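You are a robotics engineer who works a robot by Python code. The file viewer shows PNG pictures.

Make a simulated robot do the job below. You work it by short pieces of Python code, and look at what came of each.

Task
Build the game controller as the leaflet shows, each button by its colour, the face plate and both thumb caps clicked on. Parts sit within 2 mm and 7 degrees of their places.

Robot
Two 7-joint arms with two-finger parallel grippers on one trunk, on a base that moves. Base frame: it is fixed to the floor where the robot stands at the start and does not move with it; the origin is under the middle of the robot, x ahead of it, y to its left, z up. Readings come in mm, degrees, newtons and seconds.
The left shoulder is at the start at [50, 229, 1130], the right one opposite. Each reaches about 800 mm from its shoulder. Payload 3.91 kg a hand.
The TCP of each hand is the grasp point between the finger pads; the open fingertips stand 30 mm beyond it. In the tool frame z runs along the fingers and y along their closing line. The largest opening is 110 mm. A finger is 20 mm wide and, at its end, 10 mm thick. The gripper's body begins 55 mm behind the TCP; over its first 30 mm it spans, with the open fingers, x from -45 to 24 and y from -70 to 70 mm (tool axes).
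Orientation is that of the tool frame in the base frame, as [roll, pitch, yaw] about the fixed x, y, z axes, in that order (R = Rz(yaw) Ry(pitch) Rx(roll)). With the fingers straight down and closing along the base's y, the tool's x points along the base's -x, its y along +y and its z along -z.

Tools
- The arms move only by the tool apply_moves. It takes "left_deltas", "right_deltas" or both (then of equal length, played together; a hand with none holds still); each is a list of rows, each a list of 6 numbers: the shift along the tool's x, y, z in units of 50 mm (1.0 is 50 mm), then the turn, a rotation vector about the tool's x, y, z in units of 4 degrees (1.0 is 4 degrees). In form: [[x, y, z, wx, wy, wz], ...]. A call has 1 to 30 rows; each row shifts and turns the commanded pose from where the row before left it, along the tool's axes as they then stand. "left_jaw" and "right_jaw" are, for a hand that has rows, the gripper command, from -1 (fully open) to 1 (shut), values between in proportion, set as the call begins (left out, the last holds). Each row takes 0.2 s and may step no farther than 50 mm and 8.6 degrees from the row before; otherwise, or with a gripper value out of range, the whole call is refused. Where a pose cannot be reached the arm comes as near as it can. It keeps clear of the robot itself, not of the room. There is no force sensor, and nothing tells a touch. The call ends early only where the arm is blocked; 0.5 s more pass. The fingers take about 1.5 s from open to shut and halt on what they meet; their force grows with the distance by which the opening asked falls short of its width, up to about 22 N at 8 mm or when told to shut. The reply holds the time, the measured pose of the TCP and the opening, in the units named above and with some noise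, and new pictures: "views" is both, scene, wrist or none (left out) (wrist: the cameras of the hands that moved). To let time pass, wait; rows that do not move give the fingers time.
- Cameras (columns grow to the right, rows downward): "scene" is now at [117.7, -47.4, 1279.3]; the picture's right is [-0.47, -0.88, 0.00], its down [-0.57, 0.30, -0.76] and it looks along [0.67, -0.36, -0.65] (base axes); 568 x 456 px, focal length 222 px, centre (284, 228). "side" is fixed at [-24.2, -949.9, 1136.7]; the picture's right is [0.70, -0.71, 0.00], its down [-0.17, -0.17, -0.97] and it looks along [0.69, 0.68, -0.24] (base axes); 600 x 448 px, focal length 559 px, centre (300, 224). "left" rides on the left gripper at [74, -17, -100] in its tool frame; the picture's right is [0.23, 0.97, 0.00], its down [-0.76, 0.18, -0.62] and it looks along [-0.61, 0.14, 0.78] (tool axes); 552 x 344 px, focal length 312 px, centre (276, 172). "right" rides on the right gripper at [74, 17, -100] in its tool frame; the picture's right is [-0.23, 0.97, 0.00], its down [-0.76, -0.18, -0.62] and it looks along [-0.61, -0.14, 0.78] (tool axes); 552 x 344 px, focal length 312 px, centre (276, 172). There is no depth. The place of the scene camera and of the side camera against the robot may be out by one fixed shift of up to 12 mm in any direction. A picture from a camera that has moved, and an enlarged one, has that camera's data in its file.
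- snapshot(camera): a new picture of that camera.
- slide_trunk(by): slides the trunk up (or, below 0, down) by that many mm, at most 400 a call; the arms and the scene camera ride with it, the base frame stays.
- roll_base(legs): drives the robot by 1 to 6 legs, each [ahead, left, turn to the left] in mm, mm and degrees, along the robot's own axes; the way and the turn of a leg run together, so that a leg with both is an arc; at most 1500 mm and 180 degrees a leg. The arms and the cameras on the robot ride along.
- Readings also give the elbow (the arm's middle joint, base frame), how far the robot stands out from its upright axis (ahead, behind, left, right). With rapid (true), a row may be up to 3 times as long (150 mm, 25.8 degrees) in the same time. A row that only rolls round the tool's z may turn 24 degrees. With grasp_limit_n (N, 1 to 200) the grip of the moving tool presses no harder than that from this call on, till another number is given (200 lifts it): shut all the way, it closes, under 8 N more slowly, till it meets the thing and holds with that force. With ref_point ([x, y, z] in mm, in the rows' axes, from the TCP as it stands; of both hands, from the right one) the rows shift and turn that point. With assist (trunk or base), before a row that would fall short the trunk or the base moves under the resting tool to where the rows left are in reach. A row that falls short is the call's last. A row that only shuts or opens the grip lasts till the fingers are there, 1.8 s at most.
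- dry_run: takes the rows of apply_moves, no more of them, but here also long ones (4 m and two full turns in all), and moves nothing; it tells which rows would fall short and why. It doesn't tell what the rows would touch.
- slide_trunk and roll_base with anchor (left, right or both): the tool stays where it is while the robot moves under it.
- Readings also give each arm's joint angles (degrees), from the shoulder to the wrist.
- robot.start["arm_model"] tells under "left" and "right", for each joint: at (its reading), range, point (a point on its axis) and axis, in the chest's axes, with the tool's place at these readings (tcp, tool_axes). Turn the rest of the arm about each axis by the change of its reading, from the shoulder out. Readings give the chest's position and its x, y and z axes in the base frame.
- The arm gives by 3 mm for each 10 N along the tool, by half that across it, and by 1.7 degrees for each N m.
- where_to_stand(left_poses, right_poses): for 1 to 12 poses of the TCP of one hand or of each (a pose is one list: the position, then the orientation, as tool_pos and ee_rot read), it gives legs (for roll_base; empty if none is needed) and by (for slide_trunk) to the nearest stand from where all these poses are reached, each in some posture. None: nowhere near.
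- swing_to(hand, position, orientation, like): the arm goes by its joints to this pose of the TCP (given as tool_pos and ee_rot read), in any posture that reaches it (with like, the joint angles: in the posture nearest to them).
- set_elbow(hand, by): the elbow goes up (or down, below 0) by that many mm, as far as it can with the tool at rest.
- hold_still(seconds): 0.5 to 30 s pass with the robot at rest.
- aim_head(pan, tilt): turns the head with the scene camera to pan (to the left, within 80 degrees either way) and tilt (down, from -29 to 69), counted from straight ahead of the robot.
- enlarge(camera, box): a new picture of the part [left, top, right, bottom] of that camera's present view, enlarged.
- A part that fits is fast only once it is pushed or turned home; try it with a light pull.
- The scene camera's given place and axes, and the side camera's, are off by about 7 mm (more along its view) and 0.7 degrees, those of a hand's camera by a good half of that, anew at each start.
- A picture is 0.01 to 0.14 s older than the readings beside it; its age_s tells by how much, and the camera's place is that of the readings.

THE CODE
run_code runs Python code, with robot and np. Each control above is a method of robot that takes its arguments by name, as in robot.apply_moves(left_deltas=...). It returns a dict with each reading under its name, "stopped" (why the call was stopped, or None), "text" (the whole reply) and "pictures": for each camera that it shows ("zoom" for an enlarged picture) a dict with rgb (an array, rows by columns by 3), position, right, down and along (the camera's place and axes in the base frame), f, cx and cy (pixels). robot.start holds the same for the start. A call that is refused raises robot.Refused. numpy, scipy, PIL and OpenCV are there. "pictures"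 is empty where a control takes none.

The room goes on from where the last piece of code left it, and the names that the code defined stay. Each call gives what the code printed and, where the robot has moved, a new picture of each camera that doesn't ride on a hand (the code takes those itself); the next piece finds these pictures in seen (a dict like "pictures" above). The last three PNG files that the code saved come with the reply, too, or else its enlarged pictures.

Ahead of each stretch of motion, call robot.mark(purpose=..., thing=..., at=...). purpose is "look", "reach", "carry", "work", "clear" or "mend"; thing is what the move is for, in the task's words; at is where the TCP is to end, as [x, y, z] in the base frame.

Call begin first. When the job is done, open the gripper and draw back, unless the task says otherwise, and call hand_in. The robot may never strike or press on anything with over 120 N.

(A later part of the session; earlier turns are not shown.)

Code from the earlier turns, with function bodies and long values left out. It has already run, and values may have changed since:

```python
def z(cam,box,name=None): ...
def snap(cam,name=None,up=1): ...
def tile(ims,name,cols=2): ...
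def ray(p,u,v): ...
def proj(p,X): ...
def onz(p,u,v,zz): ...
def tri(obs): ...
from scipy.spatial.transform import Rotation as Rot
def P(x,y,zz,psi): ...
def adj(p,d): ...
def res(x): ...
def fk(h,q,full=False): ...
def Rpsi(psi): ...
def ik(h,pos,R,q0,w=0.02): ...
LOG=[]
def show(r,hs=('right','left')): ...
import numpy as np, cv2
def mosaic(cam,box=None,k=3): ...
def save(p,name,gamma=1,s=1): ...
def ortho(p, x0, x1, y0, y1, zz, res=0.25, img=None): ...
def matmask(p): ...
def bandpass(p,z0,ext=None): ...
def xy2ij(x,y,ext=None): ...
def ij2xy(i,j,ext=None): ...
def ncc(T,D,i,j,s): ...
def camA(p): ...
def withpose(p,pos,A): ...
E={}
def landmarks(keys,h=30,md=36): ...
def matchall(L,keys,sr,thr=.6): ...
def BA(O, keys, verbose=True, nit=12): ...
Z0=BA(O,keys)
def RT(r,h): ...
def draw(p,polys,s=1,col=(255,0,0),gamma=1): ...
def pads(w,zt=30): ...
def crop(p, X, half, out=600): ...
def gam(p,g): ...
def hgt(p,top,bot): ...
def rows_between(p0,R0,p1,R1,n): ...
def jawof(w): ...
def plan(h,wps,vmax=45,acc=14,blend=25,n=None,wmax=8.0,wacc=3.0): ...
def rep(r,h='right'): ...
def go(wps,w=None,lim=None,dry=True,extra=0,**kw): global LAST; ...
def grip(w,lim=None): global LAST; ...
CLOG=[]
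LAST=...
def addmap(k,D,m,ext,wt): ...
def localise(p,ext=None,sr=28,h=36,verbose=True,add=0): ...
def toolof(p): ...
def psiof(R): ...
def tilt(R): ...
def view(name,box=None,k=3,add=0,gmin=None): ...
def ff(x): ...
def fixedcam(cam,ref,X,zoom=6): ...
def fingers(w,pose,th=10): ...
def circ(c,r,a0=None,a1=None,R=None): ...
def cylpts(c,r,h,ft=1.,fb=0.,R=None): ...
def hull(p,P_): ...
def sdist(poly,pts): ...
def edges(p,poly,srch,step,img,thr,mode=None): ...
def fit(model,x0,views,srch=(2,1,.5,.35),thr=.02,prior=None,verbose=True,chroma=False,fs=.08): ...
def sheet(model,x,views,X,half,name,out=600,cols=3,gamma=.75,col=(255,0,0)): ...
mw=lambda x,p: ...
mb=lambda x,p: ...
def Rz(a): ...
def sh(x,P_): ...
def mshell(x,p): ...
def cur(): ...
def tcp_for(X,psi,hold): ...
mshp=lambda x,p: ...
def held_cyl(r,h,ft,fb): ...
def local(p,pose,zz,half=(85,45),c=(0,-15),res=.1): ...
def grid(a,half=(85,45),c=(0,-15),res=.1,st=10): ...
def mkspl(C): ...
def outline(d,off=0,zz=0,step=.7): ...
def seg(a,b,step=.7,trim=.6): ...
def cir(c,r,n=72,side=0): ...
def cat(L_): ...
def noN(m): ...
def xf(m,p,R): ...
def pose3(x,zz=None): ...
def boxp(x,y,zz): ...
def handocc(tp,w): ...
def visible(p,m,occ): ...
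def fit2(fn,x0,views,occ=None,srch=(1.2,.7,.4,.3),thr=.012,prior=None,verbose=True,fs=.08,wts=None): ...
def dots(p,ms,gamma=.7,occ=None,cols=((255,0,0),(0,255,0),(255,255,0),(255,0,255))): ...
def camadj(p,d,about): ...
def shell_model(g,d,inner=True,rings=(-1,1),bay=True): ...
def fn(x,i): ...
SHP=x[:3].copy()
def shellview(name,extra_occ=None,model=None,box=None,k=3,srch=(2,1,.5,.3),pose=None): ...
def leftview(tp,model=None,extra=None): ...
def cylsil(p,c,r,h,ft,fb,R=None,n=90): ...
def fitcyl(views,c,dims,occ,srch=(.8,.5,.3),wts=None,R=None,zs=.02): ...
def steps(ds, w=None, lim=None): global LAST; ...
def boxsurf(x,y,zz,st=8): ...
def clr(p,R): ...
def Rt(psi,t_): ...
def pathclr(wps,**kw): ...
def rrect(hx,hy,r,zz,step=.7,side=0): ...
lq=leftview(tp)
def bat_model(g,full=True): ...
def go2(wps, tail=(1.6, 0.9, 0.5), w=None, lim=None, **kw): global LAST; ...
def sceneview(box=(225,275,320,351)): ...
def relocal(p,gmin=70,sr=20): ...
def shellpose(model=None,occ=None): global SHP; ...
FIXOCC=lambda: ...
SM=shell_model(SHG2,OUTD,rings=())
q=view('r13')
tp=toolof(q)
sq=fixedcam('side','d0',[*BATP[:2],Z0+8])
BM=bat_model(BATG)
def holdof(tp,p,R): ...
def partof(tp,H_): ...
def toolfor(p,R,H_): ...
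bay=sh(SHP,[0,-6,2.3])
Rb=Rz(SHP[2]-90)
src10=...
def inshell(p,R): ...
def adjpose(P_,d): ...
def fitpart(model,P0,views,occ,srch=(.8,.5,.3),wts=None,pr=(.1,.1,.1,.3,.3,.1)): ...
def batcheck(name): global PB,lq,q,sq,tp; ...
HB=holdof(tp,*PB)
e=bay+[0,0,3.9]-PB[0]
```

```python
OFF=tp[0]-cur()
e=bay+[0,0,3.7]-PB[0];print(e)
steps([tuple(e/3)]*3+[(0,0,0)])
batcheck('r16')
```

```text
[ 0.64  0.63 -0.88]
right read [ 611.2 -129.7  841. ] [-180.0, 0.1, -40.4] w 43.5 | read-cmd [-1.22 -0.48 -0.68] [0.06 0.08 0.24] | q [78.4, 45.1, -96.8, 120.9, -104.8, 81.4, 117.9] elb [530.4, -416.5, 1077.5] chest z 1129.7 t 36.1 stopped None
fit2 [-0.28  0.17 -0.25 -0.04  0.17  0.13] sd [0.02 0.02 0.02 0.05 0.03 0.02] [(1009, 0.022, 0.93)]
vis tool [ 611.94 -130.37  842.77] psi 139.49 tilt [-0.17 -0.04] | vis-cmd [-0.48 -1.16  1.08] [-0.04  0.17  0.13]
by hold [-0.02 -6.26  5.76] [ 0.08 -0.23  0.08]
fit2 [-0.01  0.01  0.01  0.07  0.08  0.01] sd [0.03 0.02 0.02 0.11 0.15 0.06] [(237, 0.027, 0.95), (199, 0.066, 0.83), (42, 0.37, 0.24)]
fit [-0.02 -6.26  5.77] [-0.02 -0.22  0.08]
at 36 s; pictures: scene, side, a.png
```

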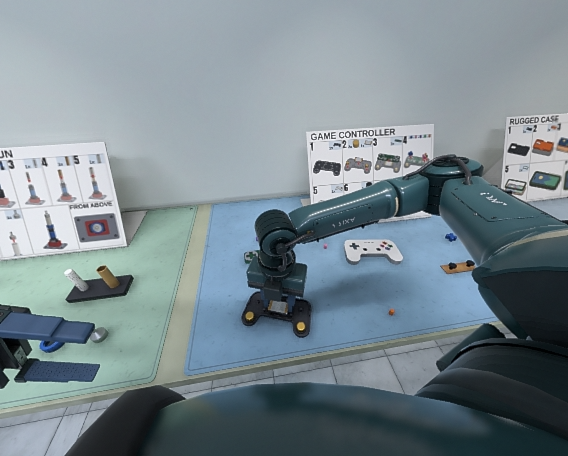

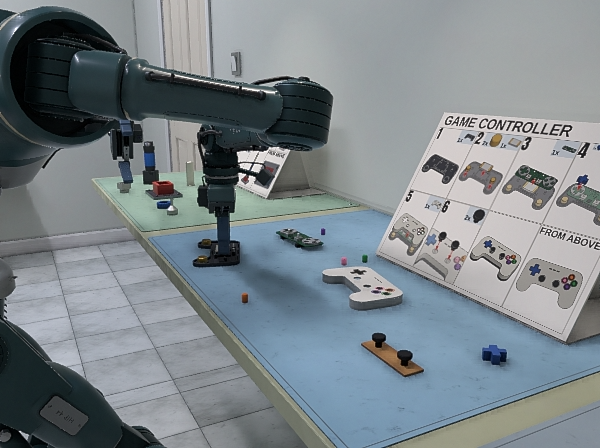

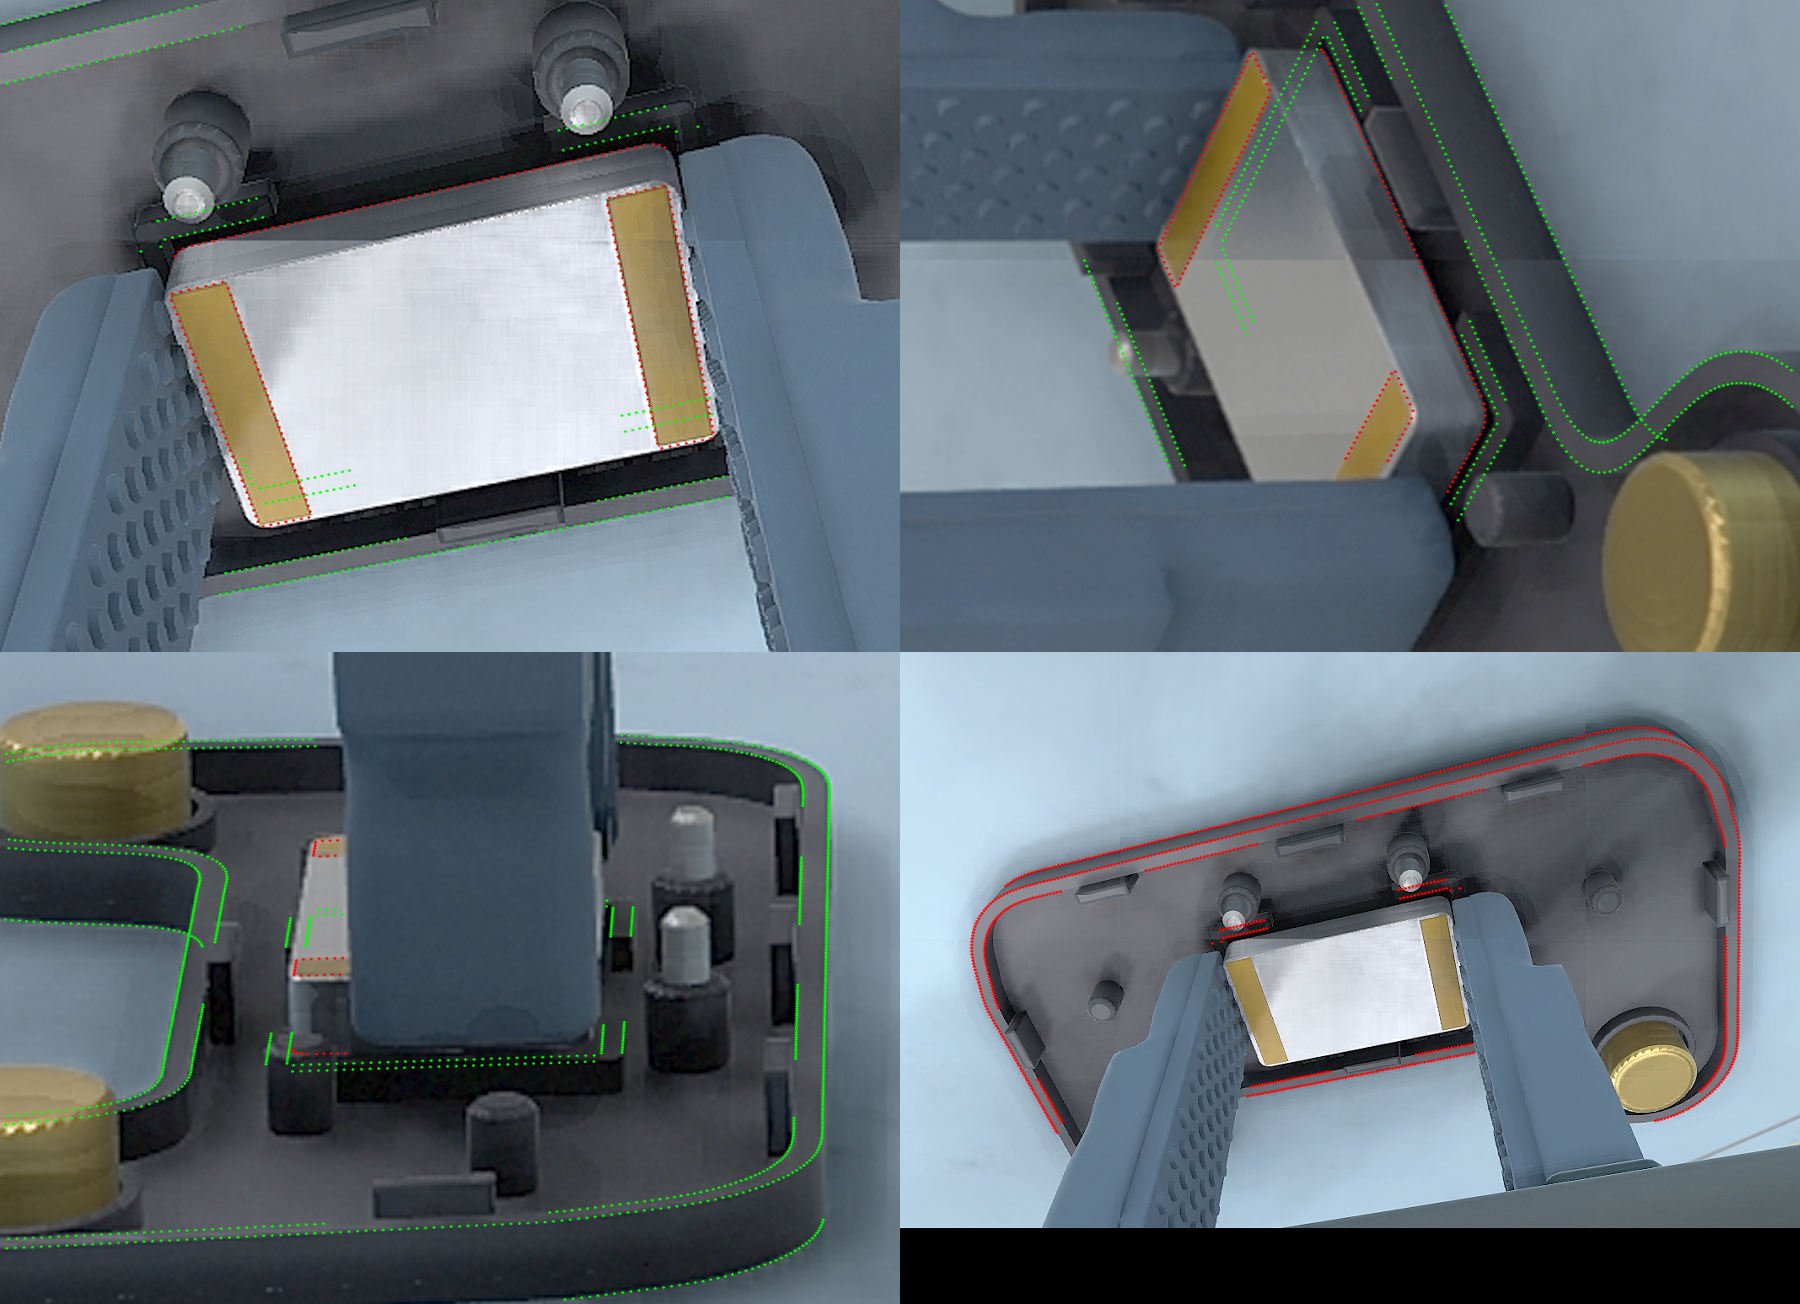

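```python
OFF=tp[0]-cur()
d=Rb@[0,.2,0]
steps([(d[0],d[1],-1.0),(0,0,-1.0),(0,0,-.7),(0,0,-.4)])
batcheck('r17')
```

```text
right read [ 612.2 -130.2  836.6] [-180.0, 0.1, -40.4] w 43.5 | read-cmd [-0.37 -0.85 -1.98] [0.06 0.08 0.24] | q [78.0, 45.0, -97.0, 120.6, -105.3, 81.1, 117.8] elb [529.9, -415.3, 1081.0] chest z 1129.7 t 37.2 stopped None
fit2 [-0.15  0.15 -0.42 -0.03  0.18  0.13] sd [0.02 0.02 0.02 0.05 0.03 0.02] [(1001, 0.022, 0.93)]
vis tool [ 612.03 -130.33  839.25] psi 139.49 tilt [-0.18 -0.03] | vis-cmd [-0.54 -0.99  0.67] [-0.03  0.18  0.13]
by hold [-0.12 -6.21  2.24] [ 0.07 -0.22  0.07]
fit2 [-0.04  0.02  0.01 -0.01  0.29  0.05] sd [0.03 0.03 0.03 0.12 0.16 0.08] [(225, 0.025, 0.92), (156, 0.1, 0.63), (36, 0.343, 0.19)]
fit [-0.1  -6.26  2.26] [-0.14 -0.42  0.13]
at 37 s; pictures: scene, side, a.png
```

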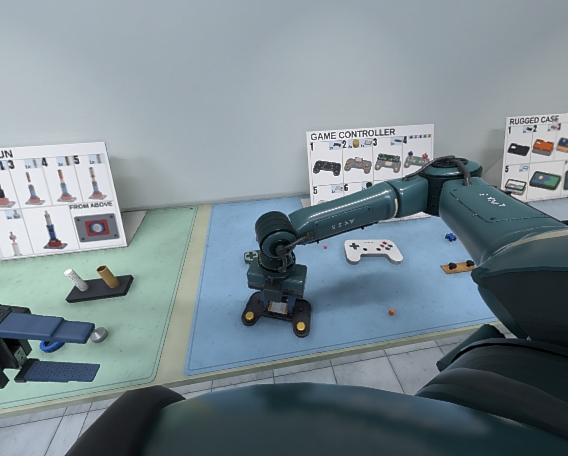

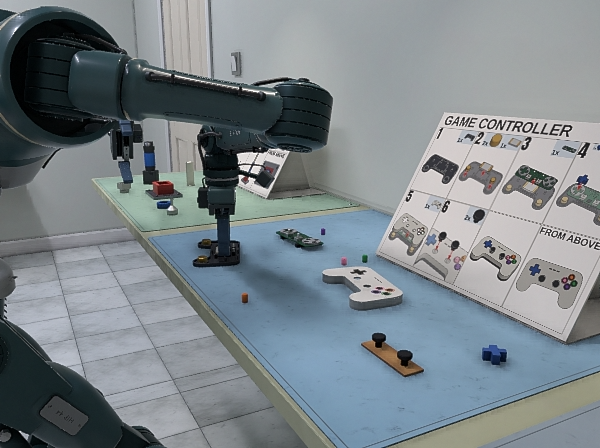

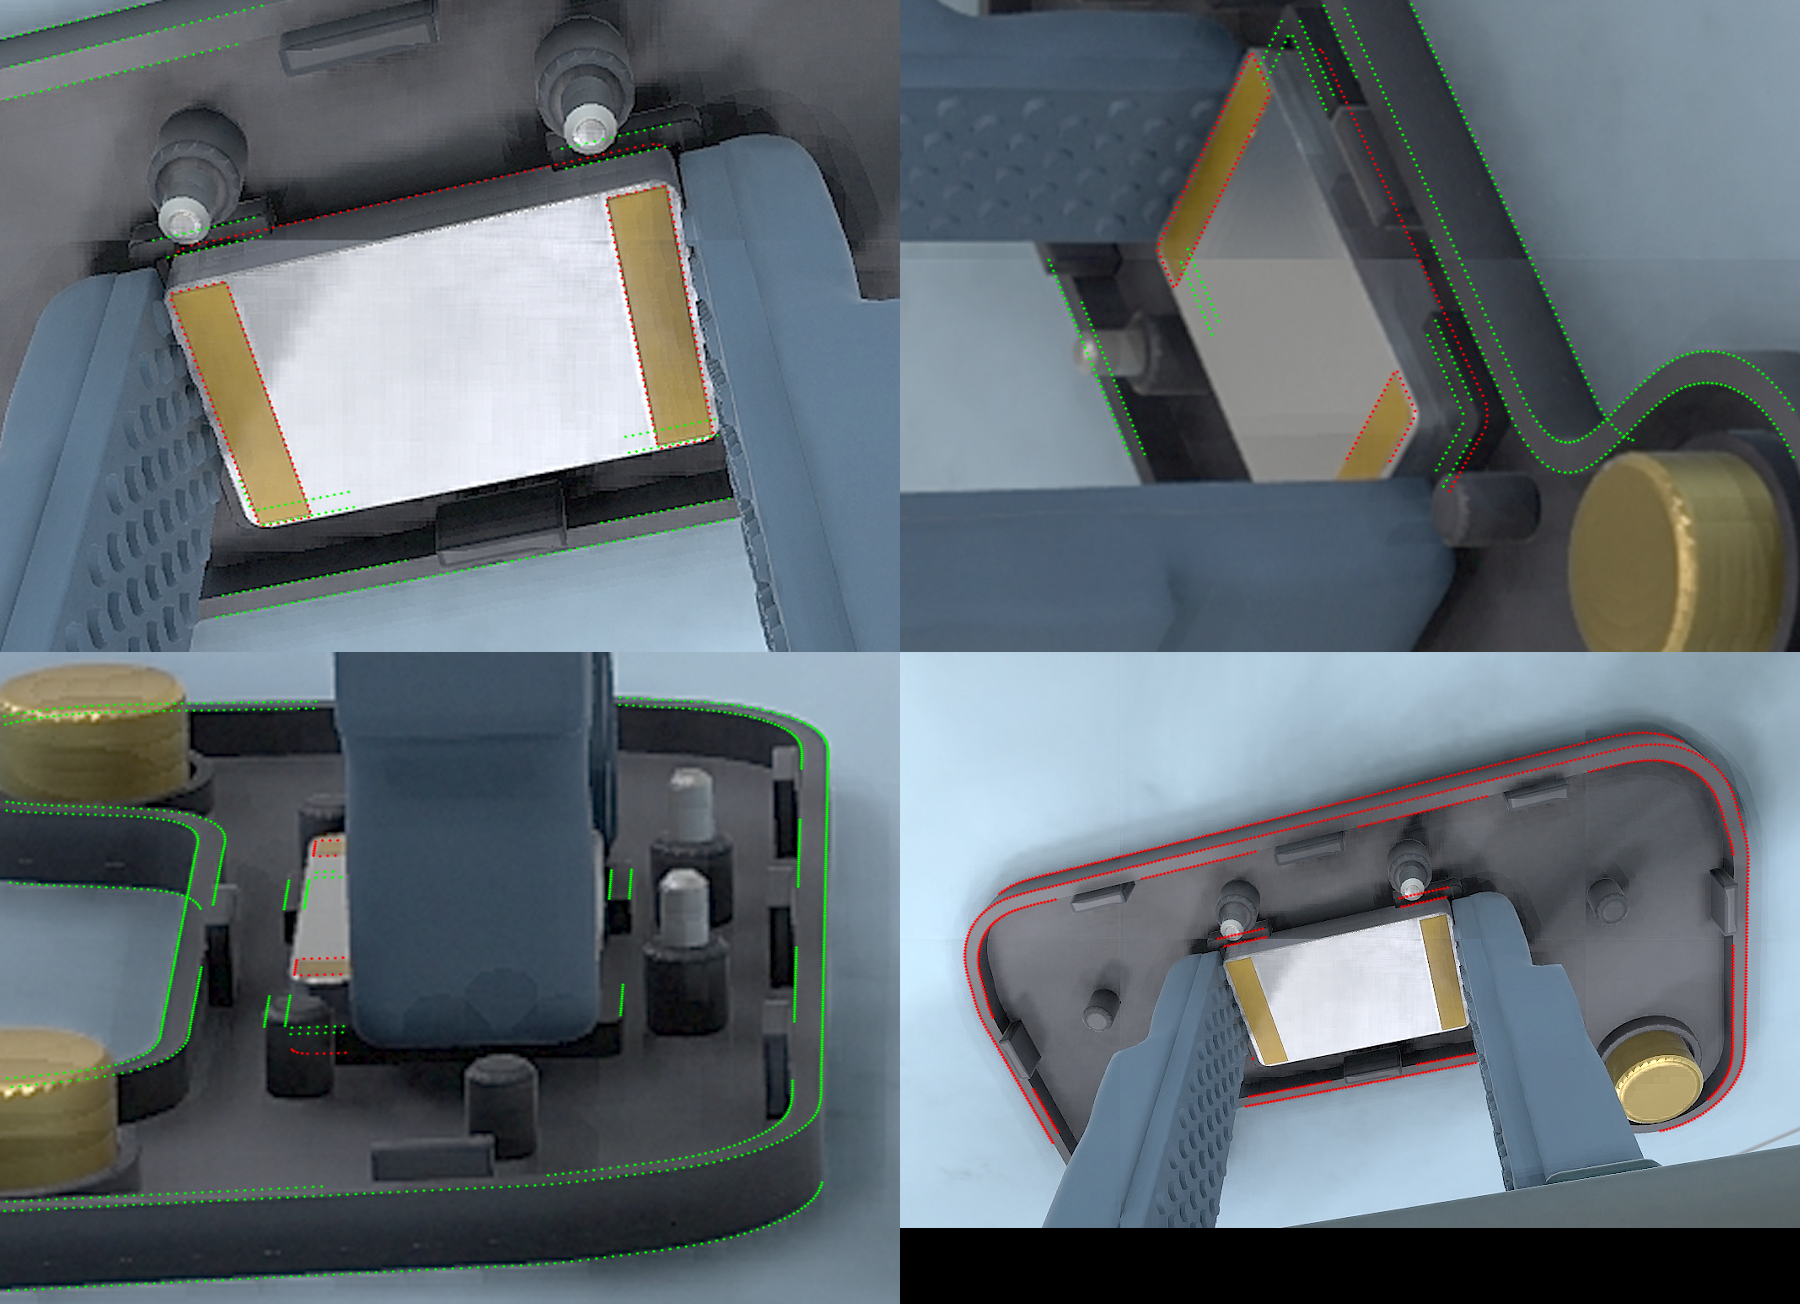

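```python
robot.mark(purpose='clear',thing='battery',at=list(cur()))
grip(50)
cb=[760,-178,815]
Q={'s1':crop(E['s1'],cb,(78,42),1700),'d0':crop(E['d0'],cb,(55,30),1700)}
lb=mosaic('left',[200,150,330,229],6);
save(Q['s1'],'a.png',.8);save(Q['d0'],'b.png',.8)
save(grid(gam(local(E['s1'],[760,-178,-19],12,(80,35),(0,0)),.8),(80,35),(0,0)),'c.png')
```

```text
right read [ 612.2 -130.2  836.6] [-180.0, 0.1, -40.4] w 50.1 | read-cmd [-0.37 -0.85 -1.98] [0.06 0.08 0.24] | q [78.0, 45.0, -97.0, 120.7, -105.3, 81.1, 117.8] elb [529.9, -415.3, 1081.0] chest z 1129.7 t 37.8 stopped None
at 38 s; pictures: scene, side, a.png, b.png, c.png
```

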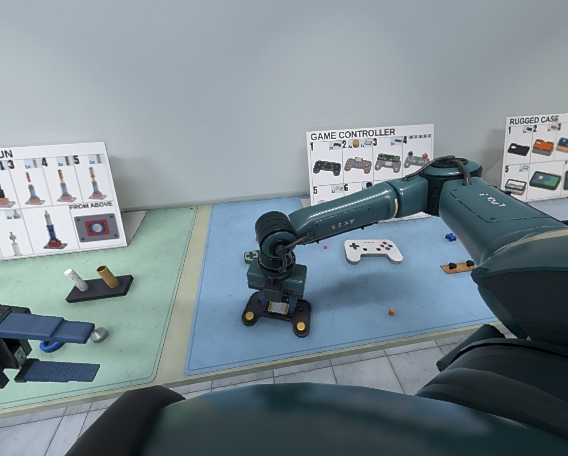

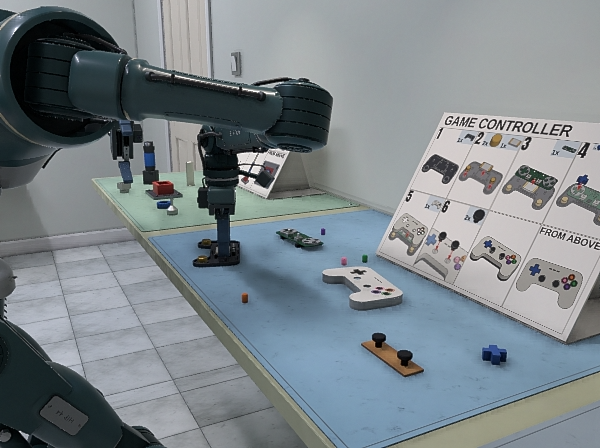

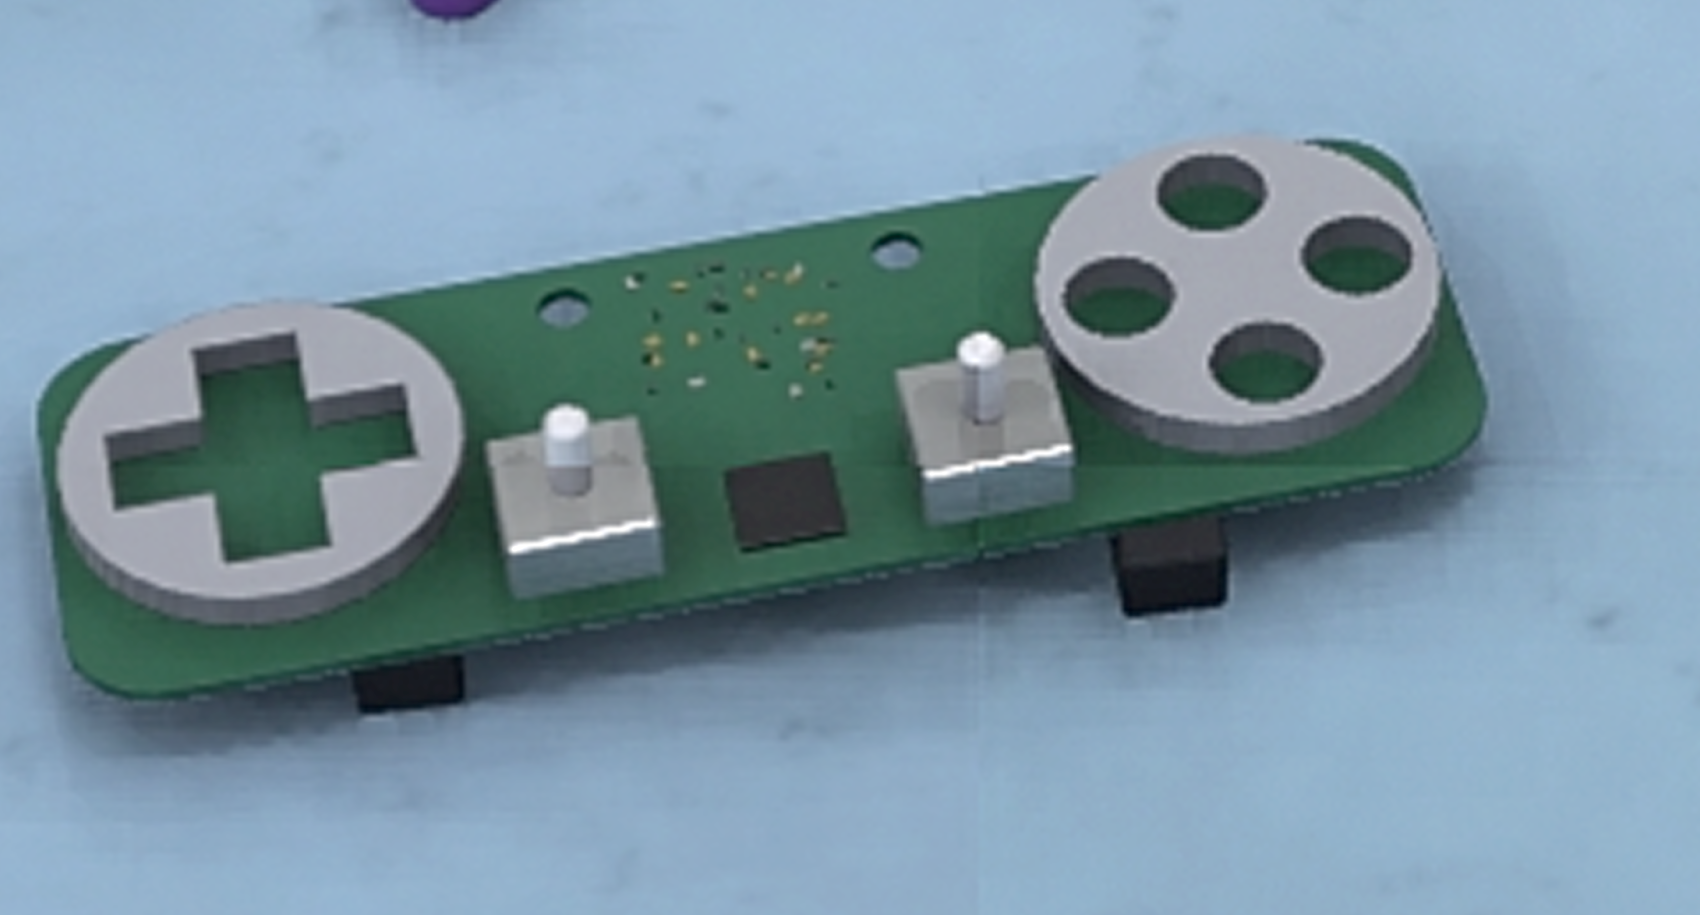

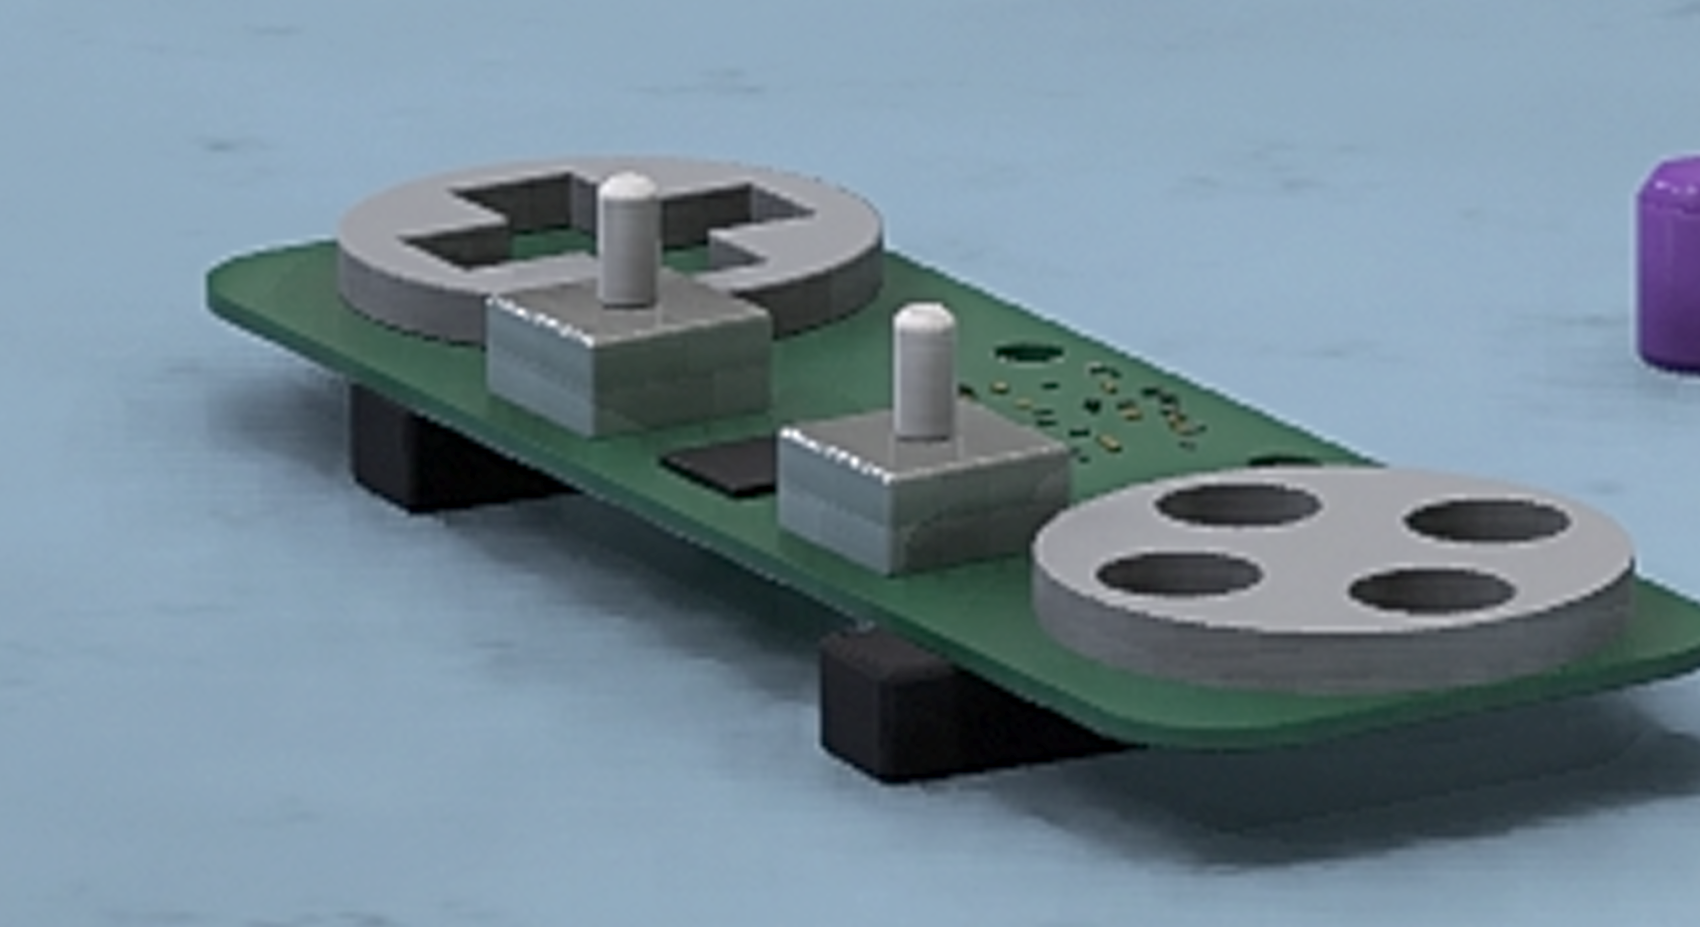

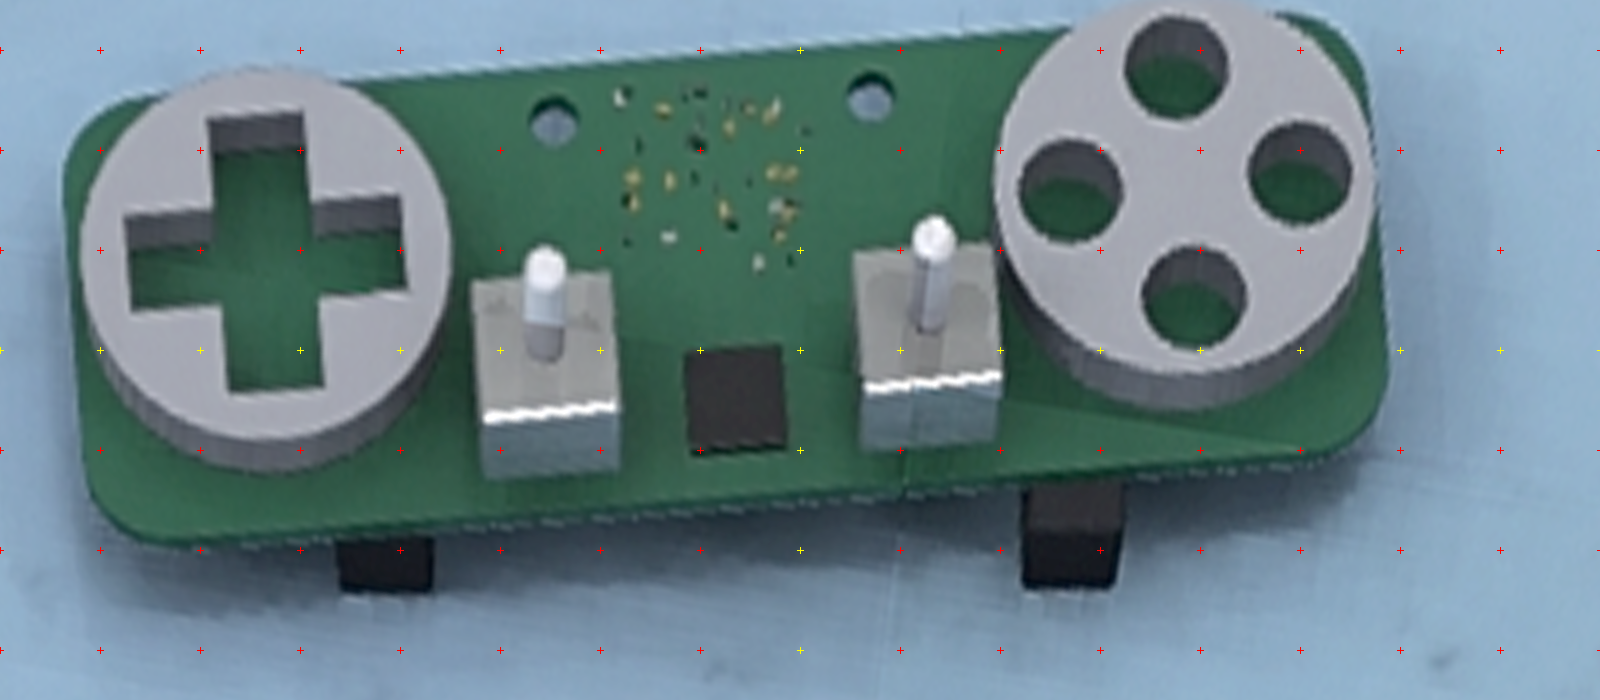

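```python
F={'holeL':dict(s1=(564,307),d0=(1029,352)),'stL':dict(s1=(566,412),d0=(629,176)),'stR':dict(s1=(981,340),d0=(925,307)),
'bp':dict(s1=(1119,296),d0=(1238,504)),'bo':dict(s1=(1212,192),d0=(1487,520)),'bg':dict(s1=(1357,255),d0=(1432,590)),'bv':dict(s1=(1266,361),d0=(1179,573)),
'x1':dict(s1=(104,436),d0=(570,173)),'x2':dict(s1=(113,511),d0=(447,193)),'boxL':dict(s1=(659,525),d0=(594,343)),'boxLb':dict(s1=(663,573),d0=(594,437)),'blk':dict(s1=(1226,558),d0=(886,680))}
FB={}
for n,o in F.items():FB[n],e=tri([(Q[k],*uv) for k,uv in o.items()])
ex=FB['stR']-FB['stL'];hd=np.degrees(np.arctan2(ex[1],ex[0]))+90
c=FB['holeL']-Rz(hd-90)@[-16,15,0];BP0=np.array([c[0],c[1],hd]);print(BP0)
for n in FB:print(n,Rz(hd-90).T@(FB[n]-sh(BP0,[0,0,0])))
def cross(c,a,b,zz,n=(12,12)):
    pts=[(a,b),(b,b),(b,a),(-b,a),(-b,b),(-a,b),(-a,-b),(-b,-b),(-b,-a),(b,-a),(b,-b),(a,-b),(a,b)]
    return cat([seg([c[0]+p[0],c[1]+p[1],zz],[c[0]+q_[0],c[1]+q_[1],zz],12) for p,q_ in zip(pts[:-1],pts[1:])])
def board_model(g):
    # origin: as the shell's, z=0 at the board's top face
    hx,y0,y1,rc,hr,dh,cx_,cy_,rd,ca,cb_,bx,by,ba,br,rb=g
    m=rrect(hx,(y1-y0)/2,rc,0);L_=[(m[0]+[0,(y0+y1)/2,0],m[1],m[2]),cir([-16,15,0],hr,24),cir([16,15,0],hr,24),cir([cx_,cy_,dh],rd,120),cross((cx_,cy_),ca,cb_,dh),cir([bx,by,dh],rb,120)]
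    for a in((1,0),(0,1),(-1,0),(0,-1)):L_.append(cir([bx+ba*a[0],by+ba*a[1],dh],br,48))
    return cat(L_)
def board_occ(P_): return [b@P_[1].T+P_[0] for b in [boxp((s_*19-7,s_*19+7),(-17,-3),(0,7)) for s_ in(-1,1)]+[cylpts([s_*19,-10,7],2.3,9,0,0) for s_ in(-1,1)]+[cylpts([s_*46,2,0],18.2,3.6,0,0) for s_ in(-1,1)]]
G0=np.array([65,-22,21,8,2.55,4,-46,2,18.6,13.8,4.9,46,2,11.5,5.3,19])
zt=FB['holeL'][2];BG=G0
vs=[E[k] for k in('s1','d0','l2','l1','r1')]
tile([dots(crop(p,cb,(80,60),900),[xf(board_model(G0),*pose3(BP0,zt))]) for p in vs[:4]],'a.png')
```

```text
[ 773.46 -174.71  -14.66]
holeL [-16.    15.     9.64]
stL [-18.85 -13.8   25.27]
stR [ 19.07 -13.8   25.21]
bp [34.49  0.04 13.68]
bo [45.98 11.5  13.68]
bg [57.42  0.09 13.63]
bv [ 45.97 -11.44  13.7 ]
x1 [-59.81   4.88  13.45]
x2 [-59.92  -4.66  13.39]
boxL [-12.13 -20.6   16.27]
boxLb [-12.21 -20.6    9.9 ]
blk [ 38.23 -28.44   7.26]
at 38 s; pictures: a.png
```

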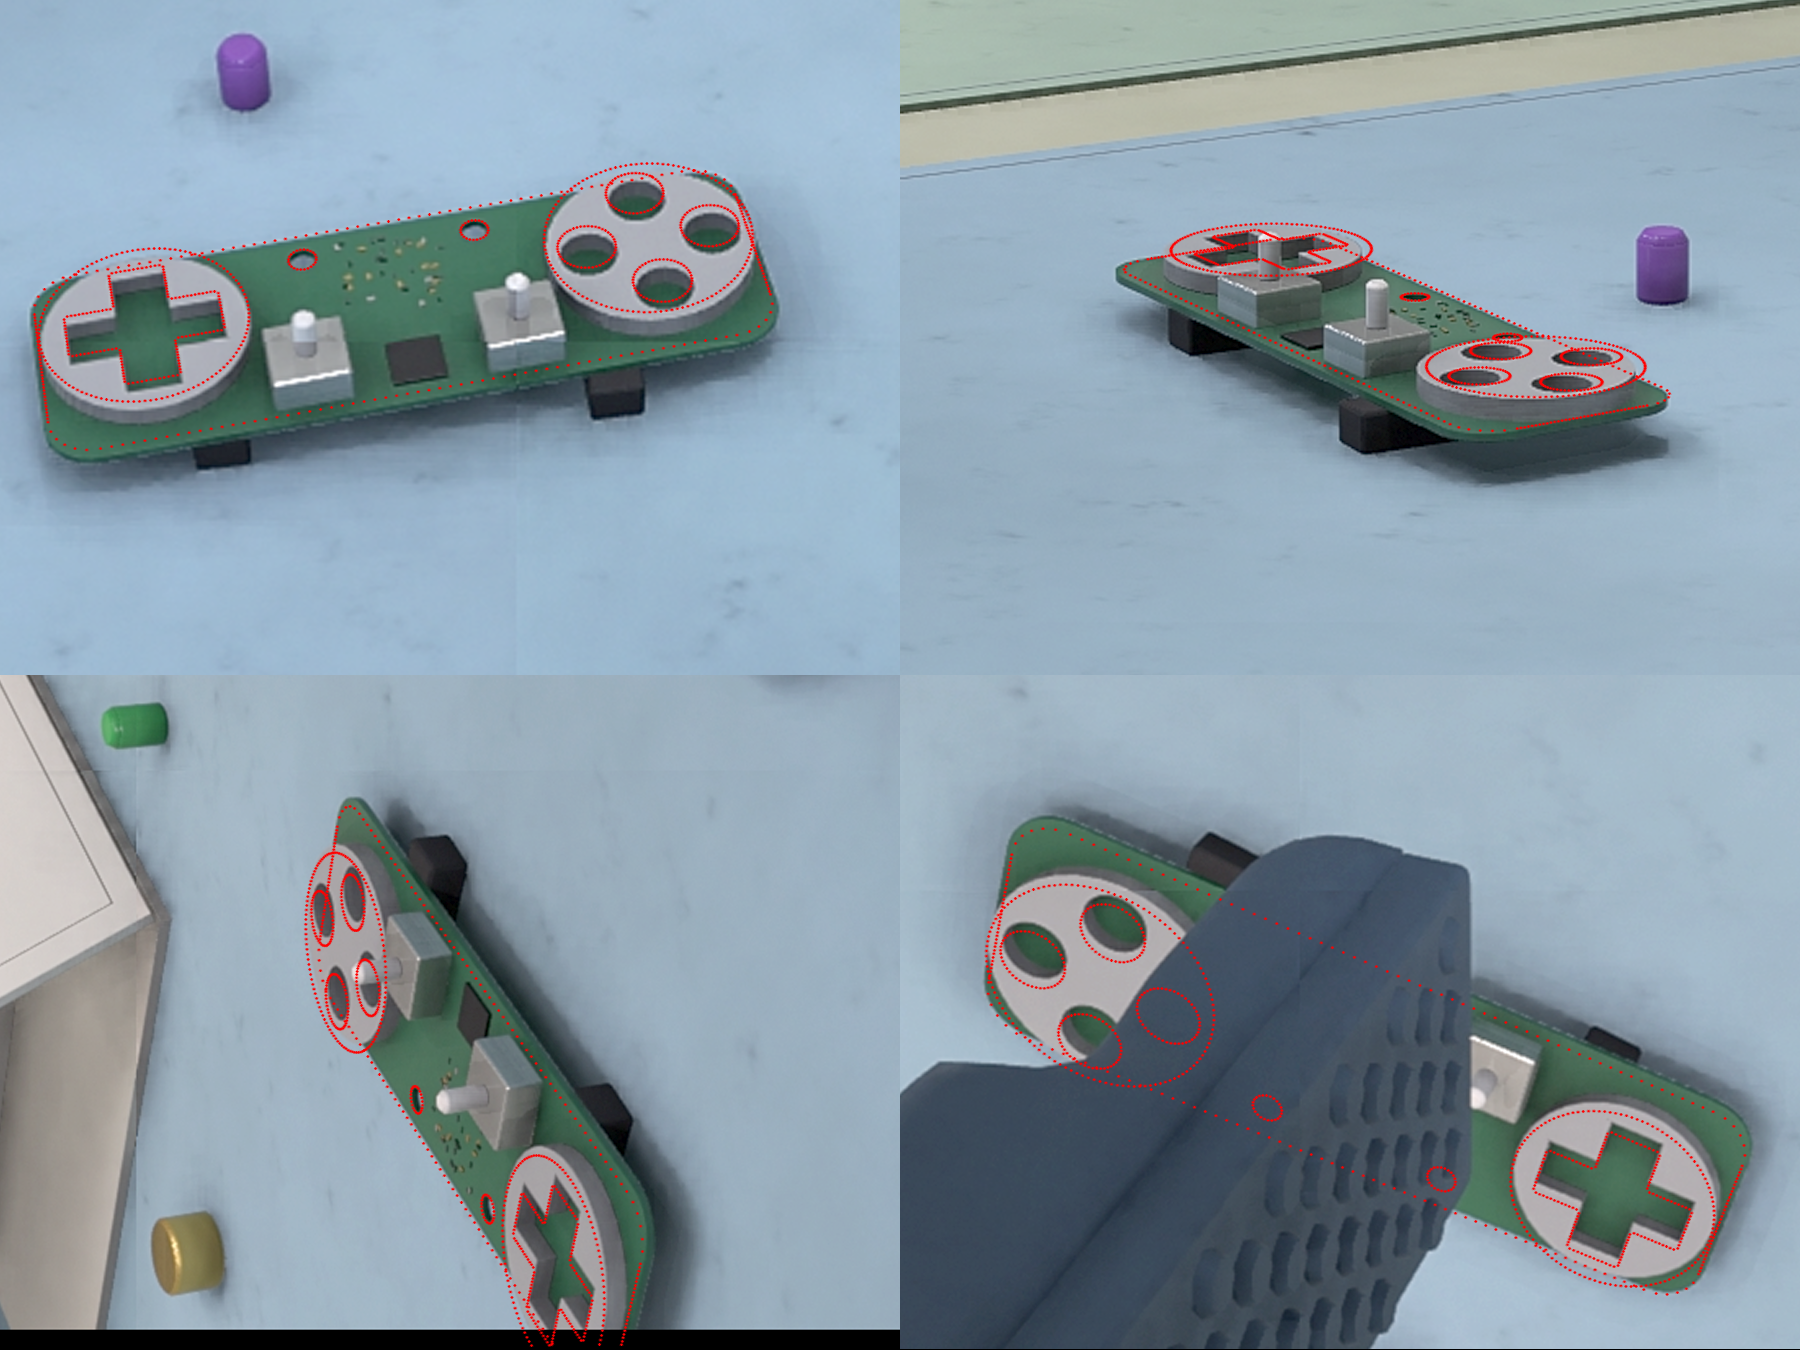

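```python
G0=np.array([66,-24,20,8,2.55,4,-46,0,18.6,13.9,4.8,46,0,11.5,5.3,19])
vs=[E[k] for k in('s1','d0','l2','l1','r1')]
ocs=[[],[],[],[],handocc(toolof(E['r1']),109.7)]
HLR=Rot.from_euler('ZXZ',[-102.95,38.24,180],degrees=True).as_matrix();Rl=camA(E['l1'])@HLR.T;ocs[3]=[b for b in handocc((E['l1']['position']-Rl@np.array([71.6,-19.8,-97.6]),Rl),106)]
x=fit2(lambda x,i:(vs[i],xf(board_model(x[4:]),*pose3(x,x[3]))),np.r_[BP0,zt,G0],vs,occ=lambda x,i:ocs[i]+board_occ(pose3(x,x[3])),srch=(1.2,.7,.4,.3),wts=[1,.7,1,1,1])
print(x);BP0=x[:3].copy();zt=x[3];BG=x[4:].copy();BDM=board_model(BG);PBD=pose3(BP0,zt)
tile([dots(crop(p,cb,(80,60),900),[xf(BDM,*PBD)],occ=board_occ(PBD)) for p in vs[:4]],'a.png')
for uv in((358,712),(465,701),(1126,617),(1228,603)):print(Rz(BP0[2]-90).T@(onz(Q['s1'],*uv,Z0)-sh(BP0,[0,0,0])))
```

```text
fit2 [ 772.71 -174.55  -14.66  813.11   65.89  -23.19   21.22    9.1 ] sd [0.05 0.02 0.02 0.02 0.01 0.05 0.05 0.11] [(810, 0.04, 0.84), (720, 0.042, 0.83), (653, 0.037, 0.92), (535, 0.026, 0.9), (301, 0.085, 0.83)]
[ 772.71 -174.55  -14.66  813.11   65.89  -23.19   21.22    9.1     1.75    4.01  -45.95    0.76   18.5    13.76    4.78   45.95    0.82   11.48
    5.18   18.97]
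[-41.08 -21.07   0.  ]
[-31.46 -22.05   0.  ]
[ 28.98 -26.29   0.  ]
[ 38.45 -26.82   0.  ]
at 38 s; pictures: a.png
```

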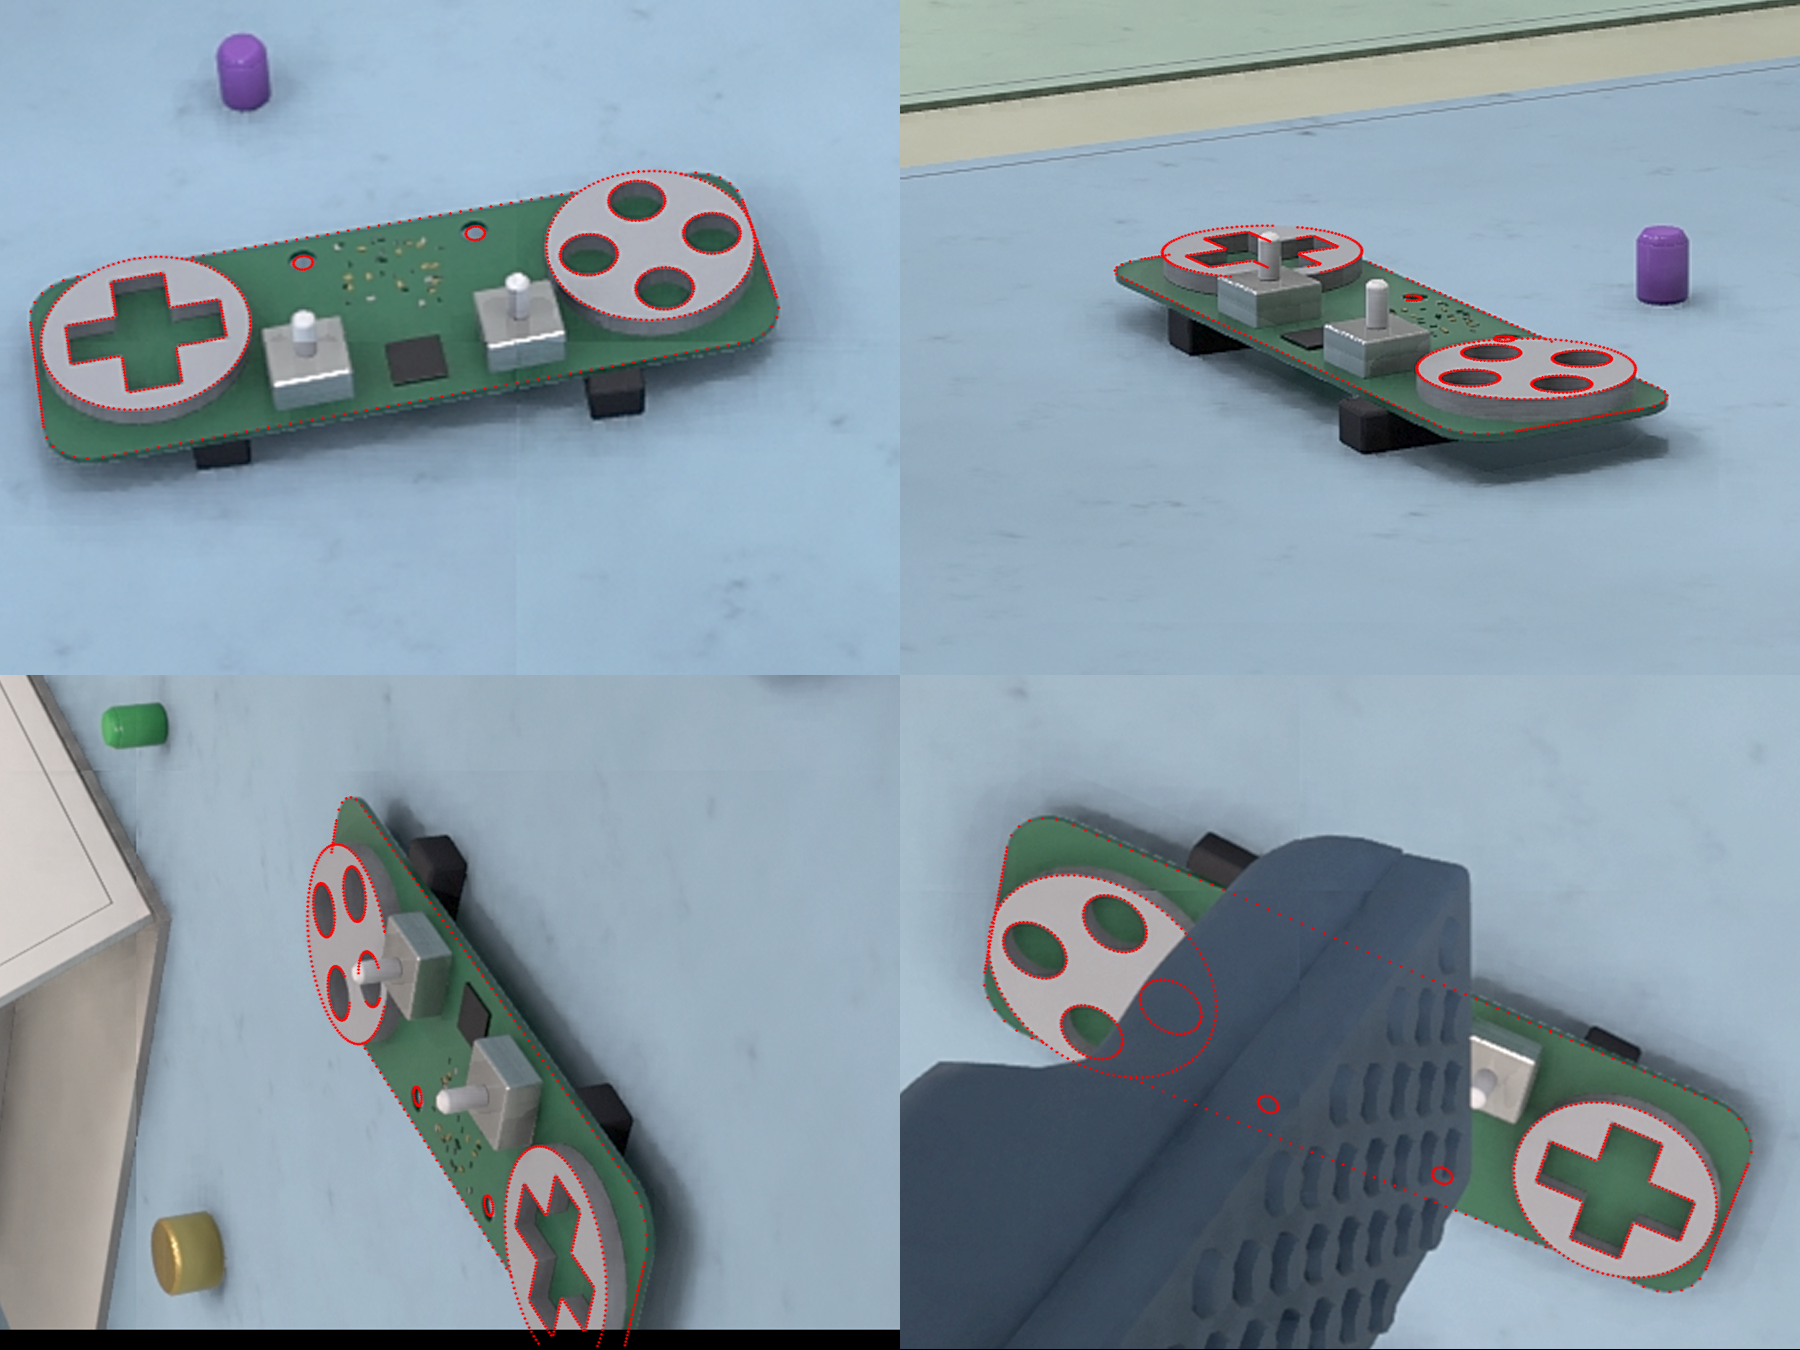

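```python
BP0[:2]=sh(BP0,[0,.8,0])[:2];BG=np.array([65.9,-24,20.4,9.1,2.55,4,-45.97,0,18.5,13.76,4.78,45.97,0,11.48,5.18,18.97]);BDM=board_model(BG);PBD=pose3(BP0,zt)
OFF=np.array([-.6,0,1.2]);psi=BP0[2]-90
g=sh(BP0,[-18.5,-1.8,36.3])-OFF
robot.mark(purpose='reach',thing='circuit board',at=list(g))
wps=[(cur()+[0,0,50],None),(g+[0,0,52],psi),(g,psi)];print(pathclr(wps,blend=30))
go(wps,w=55,blend=30,acc=12)
q=view('r18',add=1);tp=toolof(q)
PB=fitpart(BDM,PBD,[q],handocc(tp,55)+board_occ(PBD),pr=(.1,.1,3,3,3,.1))
print('board in tool',holdof(tp,*PB)[0])
save(dots(q,[xf(BDM,*PB)],.8,handocc(tp,55)+board_occ(PB)),'a.png')
```

```text
[(218, 13), (229, 35), (230, 55), (219, 55), (211, 55), (208, 56), (208, 56), (212, 56), (205, 56), (198, 56), (194, 56), (188, 56), (177, 56), (166, 57), (159, 57), (155, 57), (154, 56), (148, 29), (144, 10), (143, 5)]
20 rows right read [ 776.9 -158.2  837.2] [179.9, 0.0, 75.3] w 55.4 | read-cmd [-0.12 -1.8  -1.46] [-0.03 -0.1  -0.04] | q [80.5, 33.7, -94.5, 81.3, -96.6, 79.1, -26.8] elb [566.9, -363.3, 1085.3] chest z 1131.2 t 42.2 stopped None
loc: n 38 med 0.088 inl 0.66 sd [0.52 0.39 0.29 0.15 0.15 0.06]
vis tool [ 776.41 -158.01  839.21] psi -104.75 tilt [ 0.08 -0.06] | vis-cmd [-0.61 -1.61  0.56] [-0.06 -0.08 -0.09] | vis-read [-0.49  0.19  2.01] [-0.04  0.01 -0.05]
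fit2 [ 0.16  0.02  0.05  0.01  0.   -0.1 ] sd [0.02 0.02 0.03 0.04 0.05 0.02] [(504, 0.058, 0.92)]
board in tool [-16.86   1.53  26.07]
at 42 s; pictures: scene, side, a.png
```

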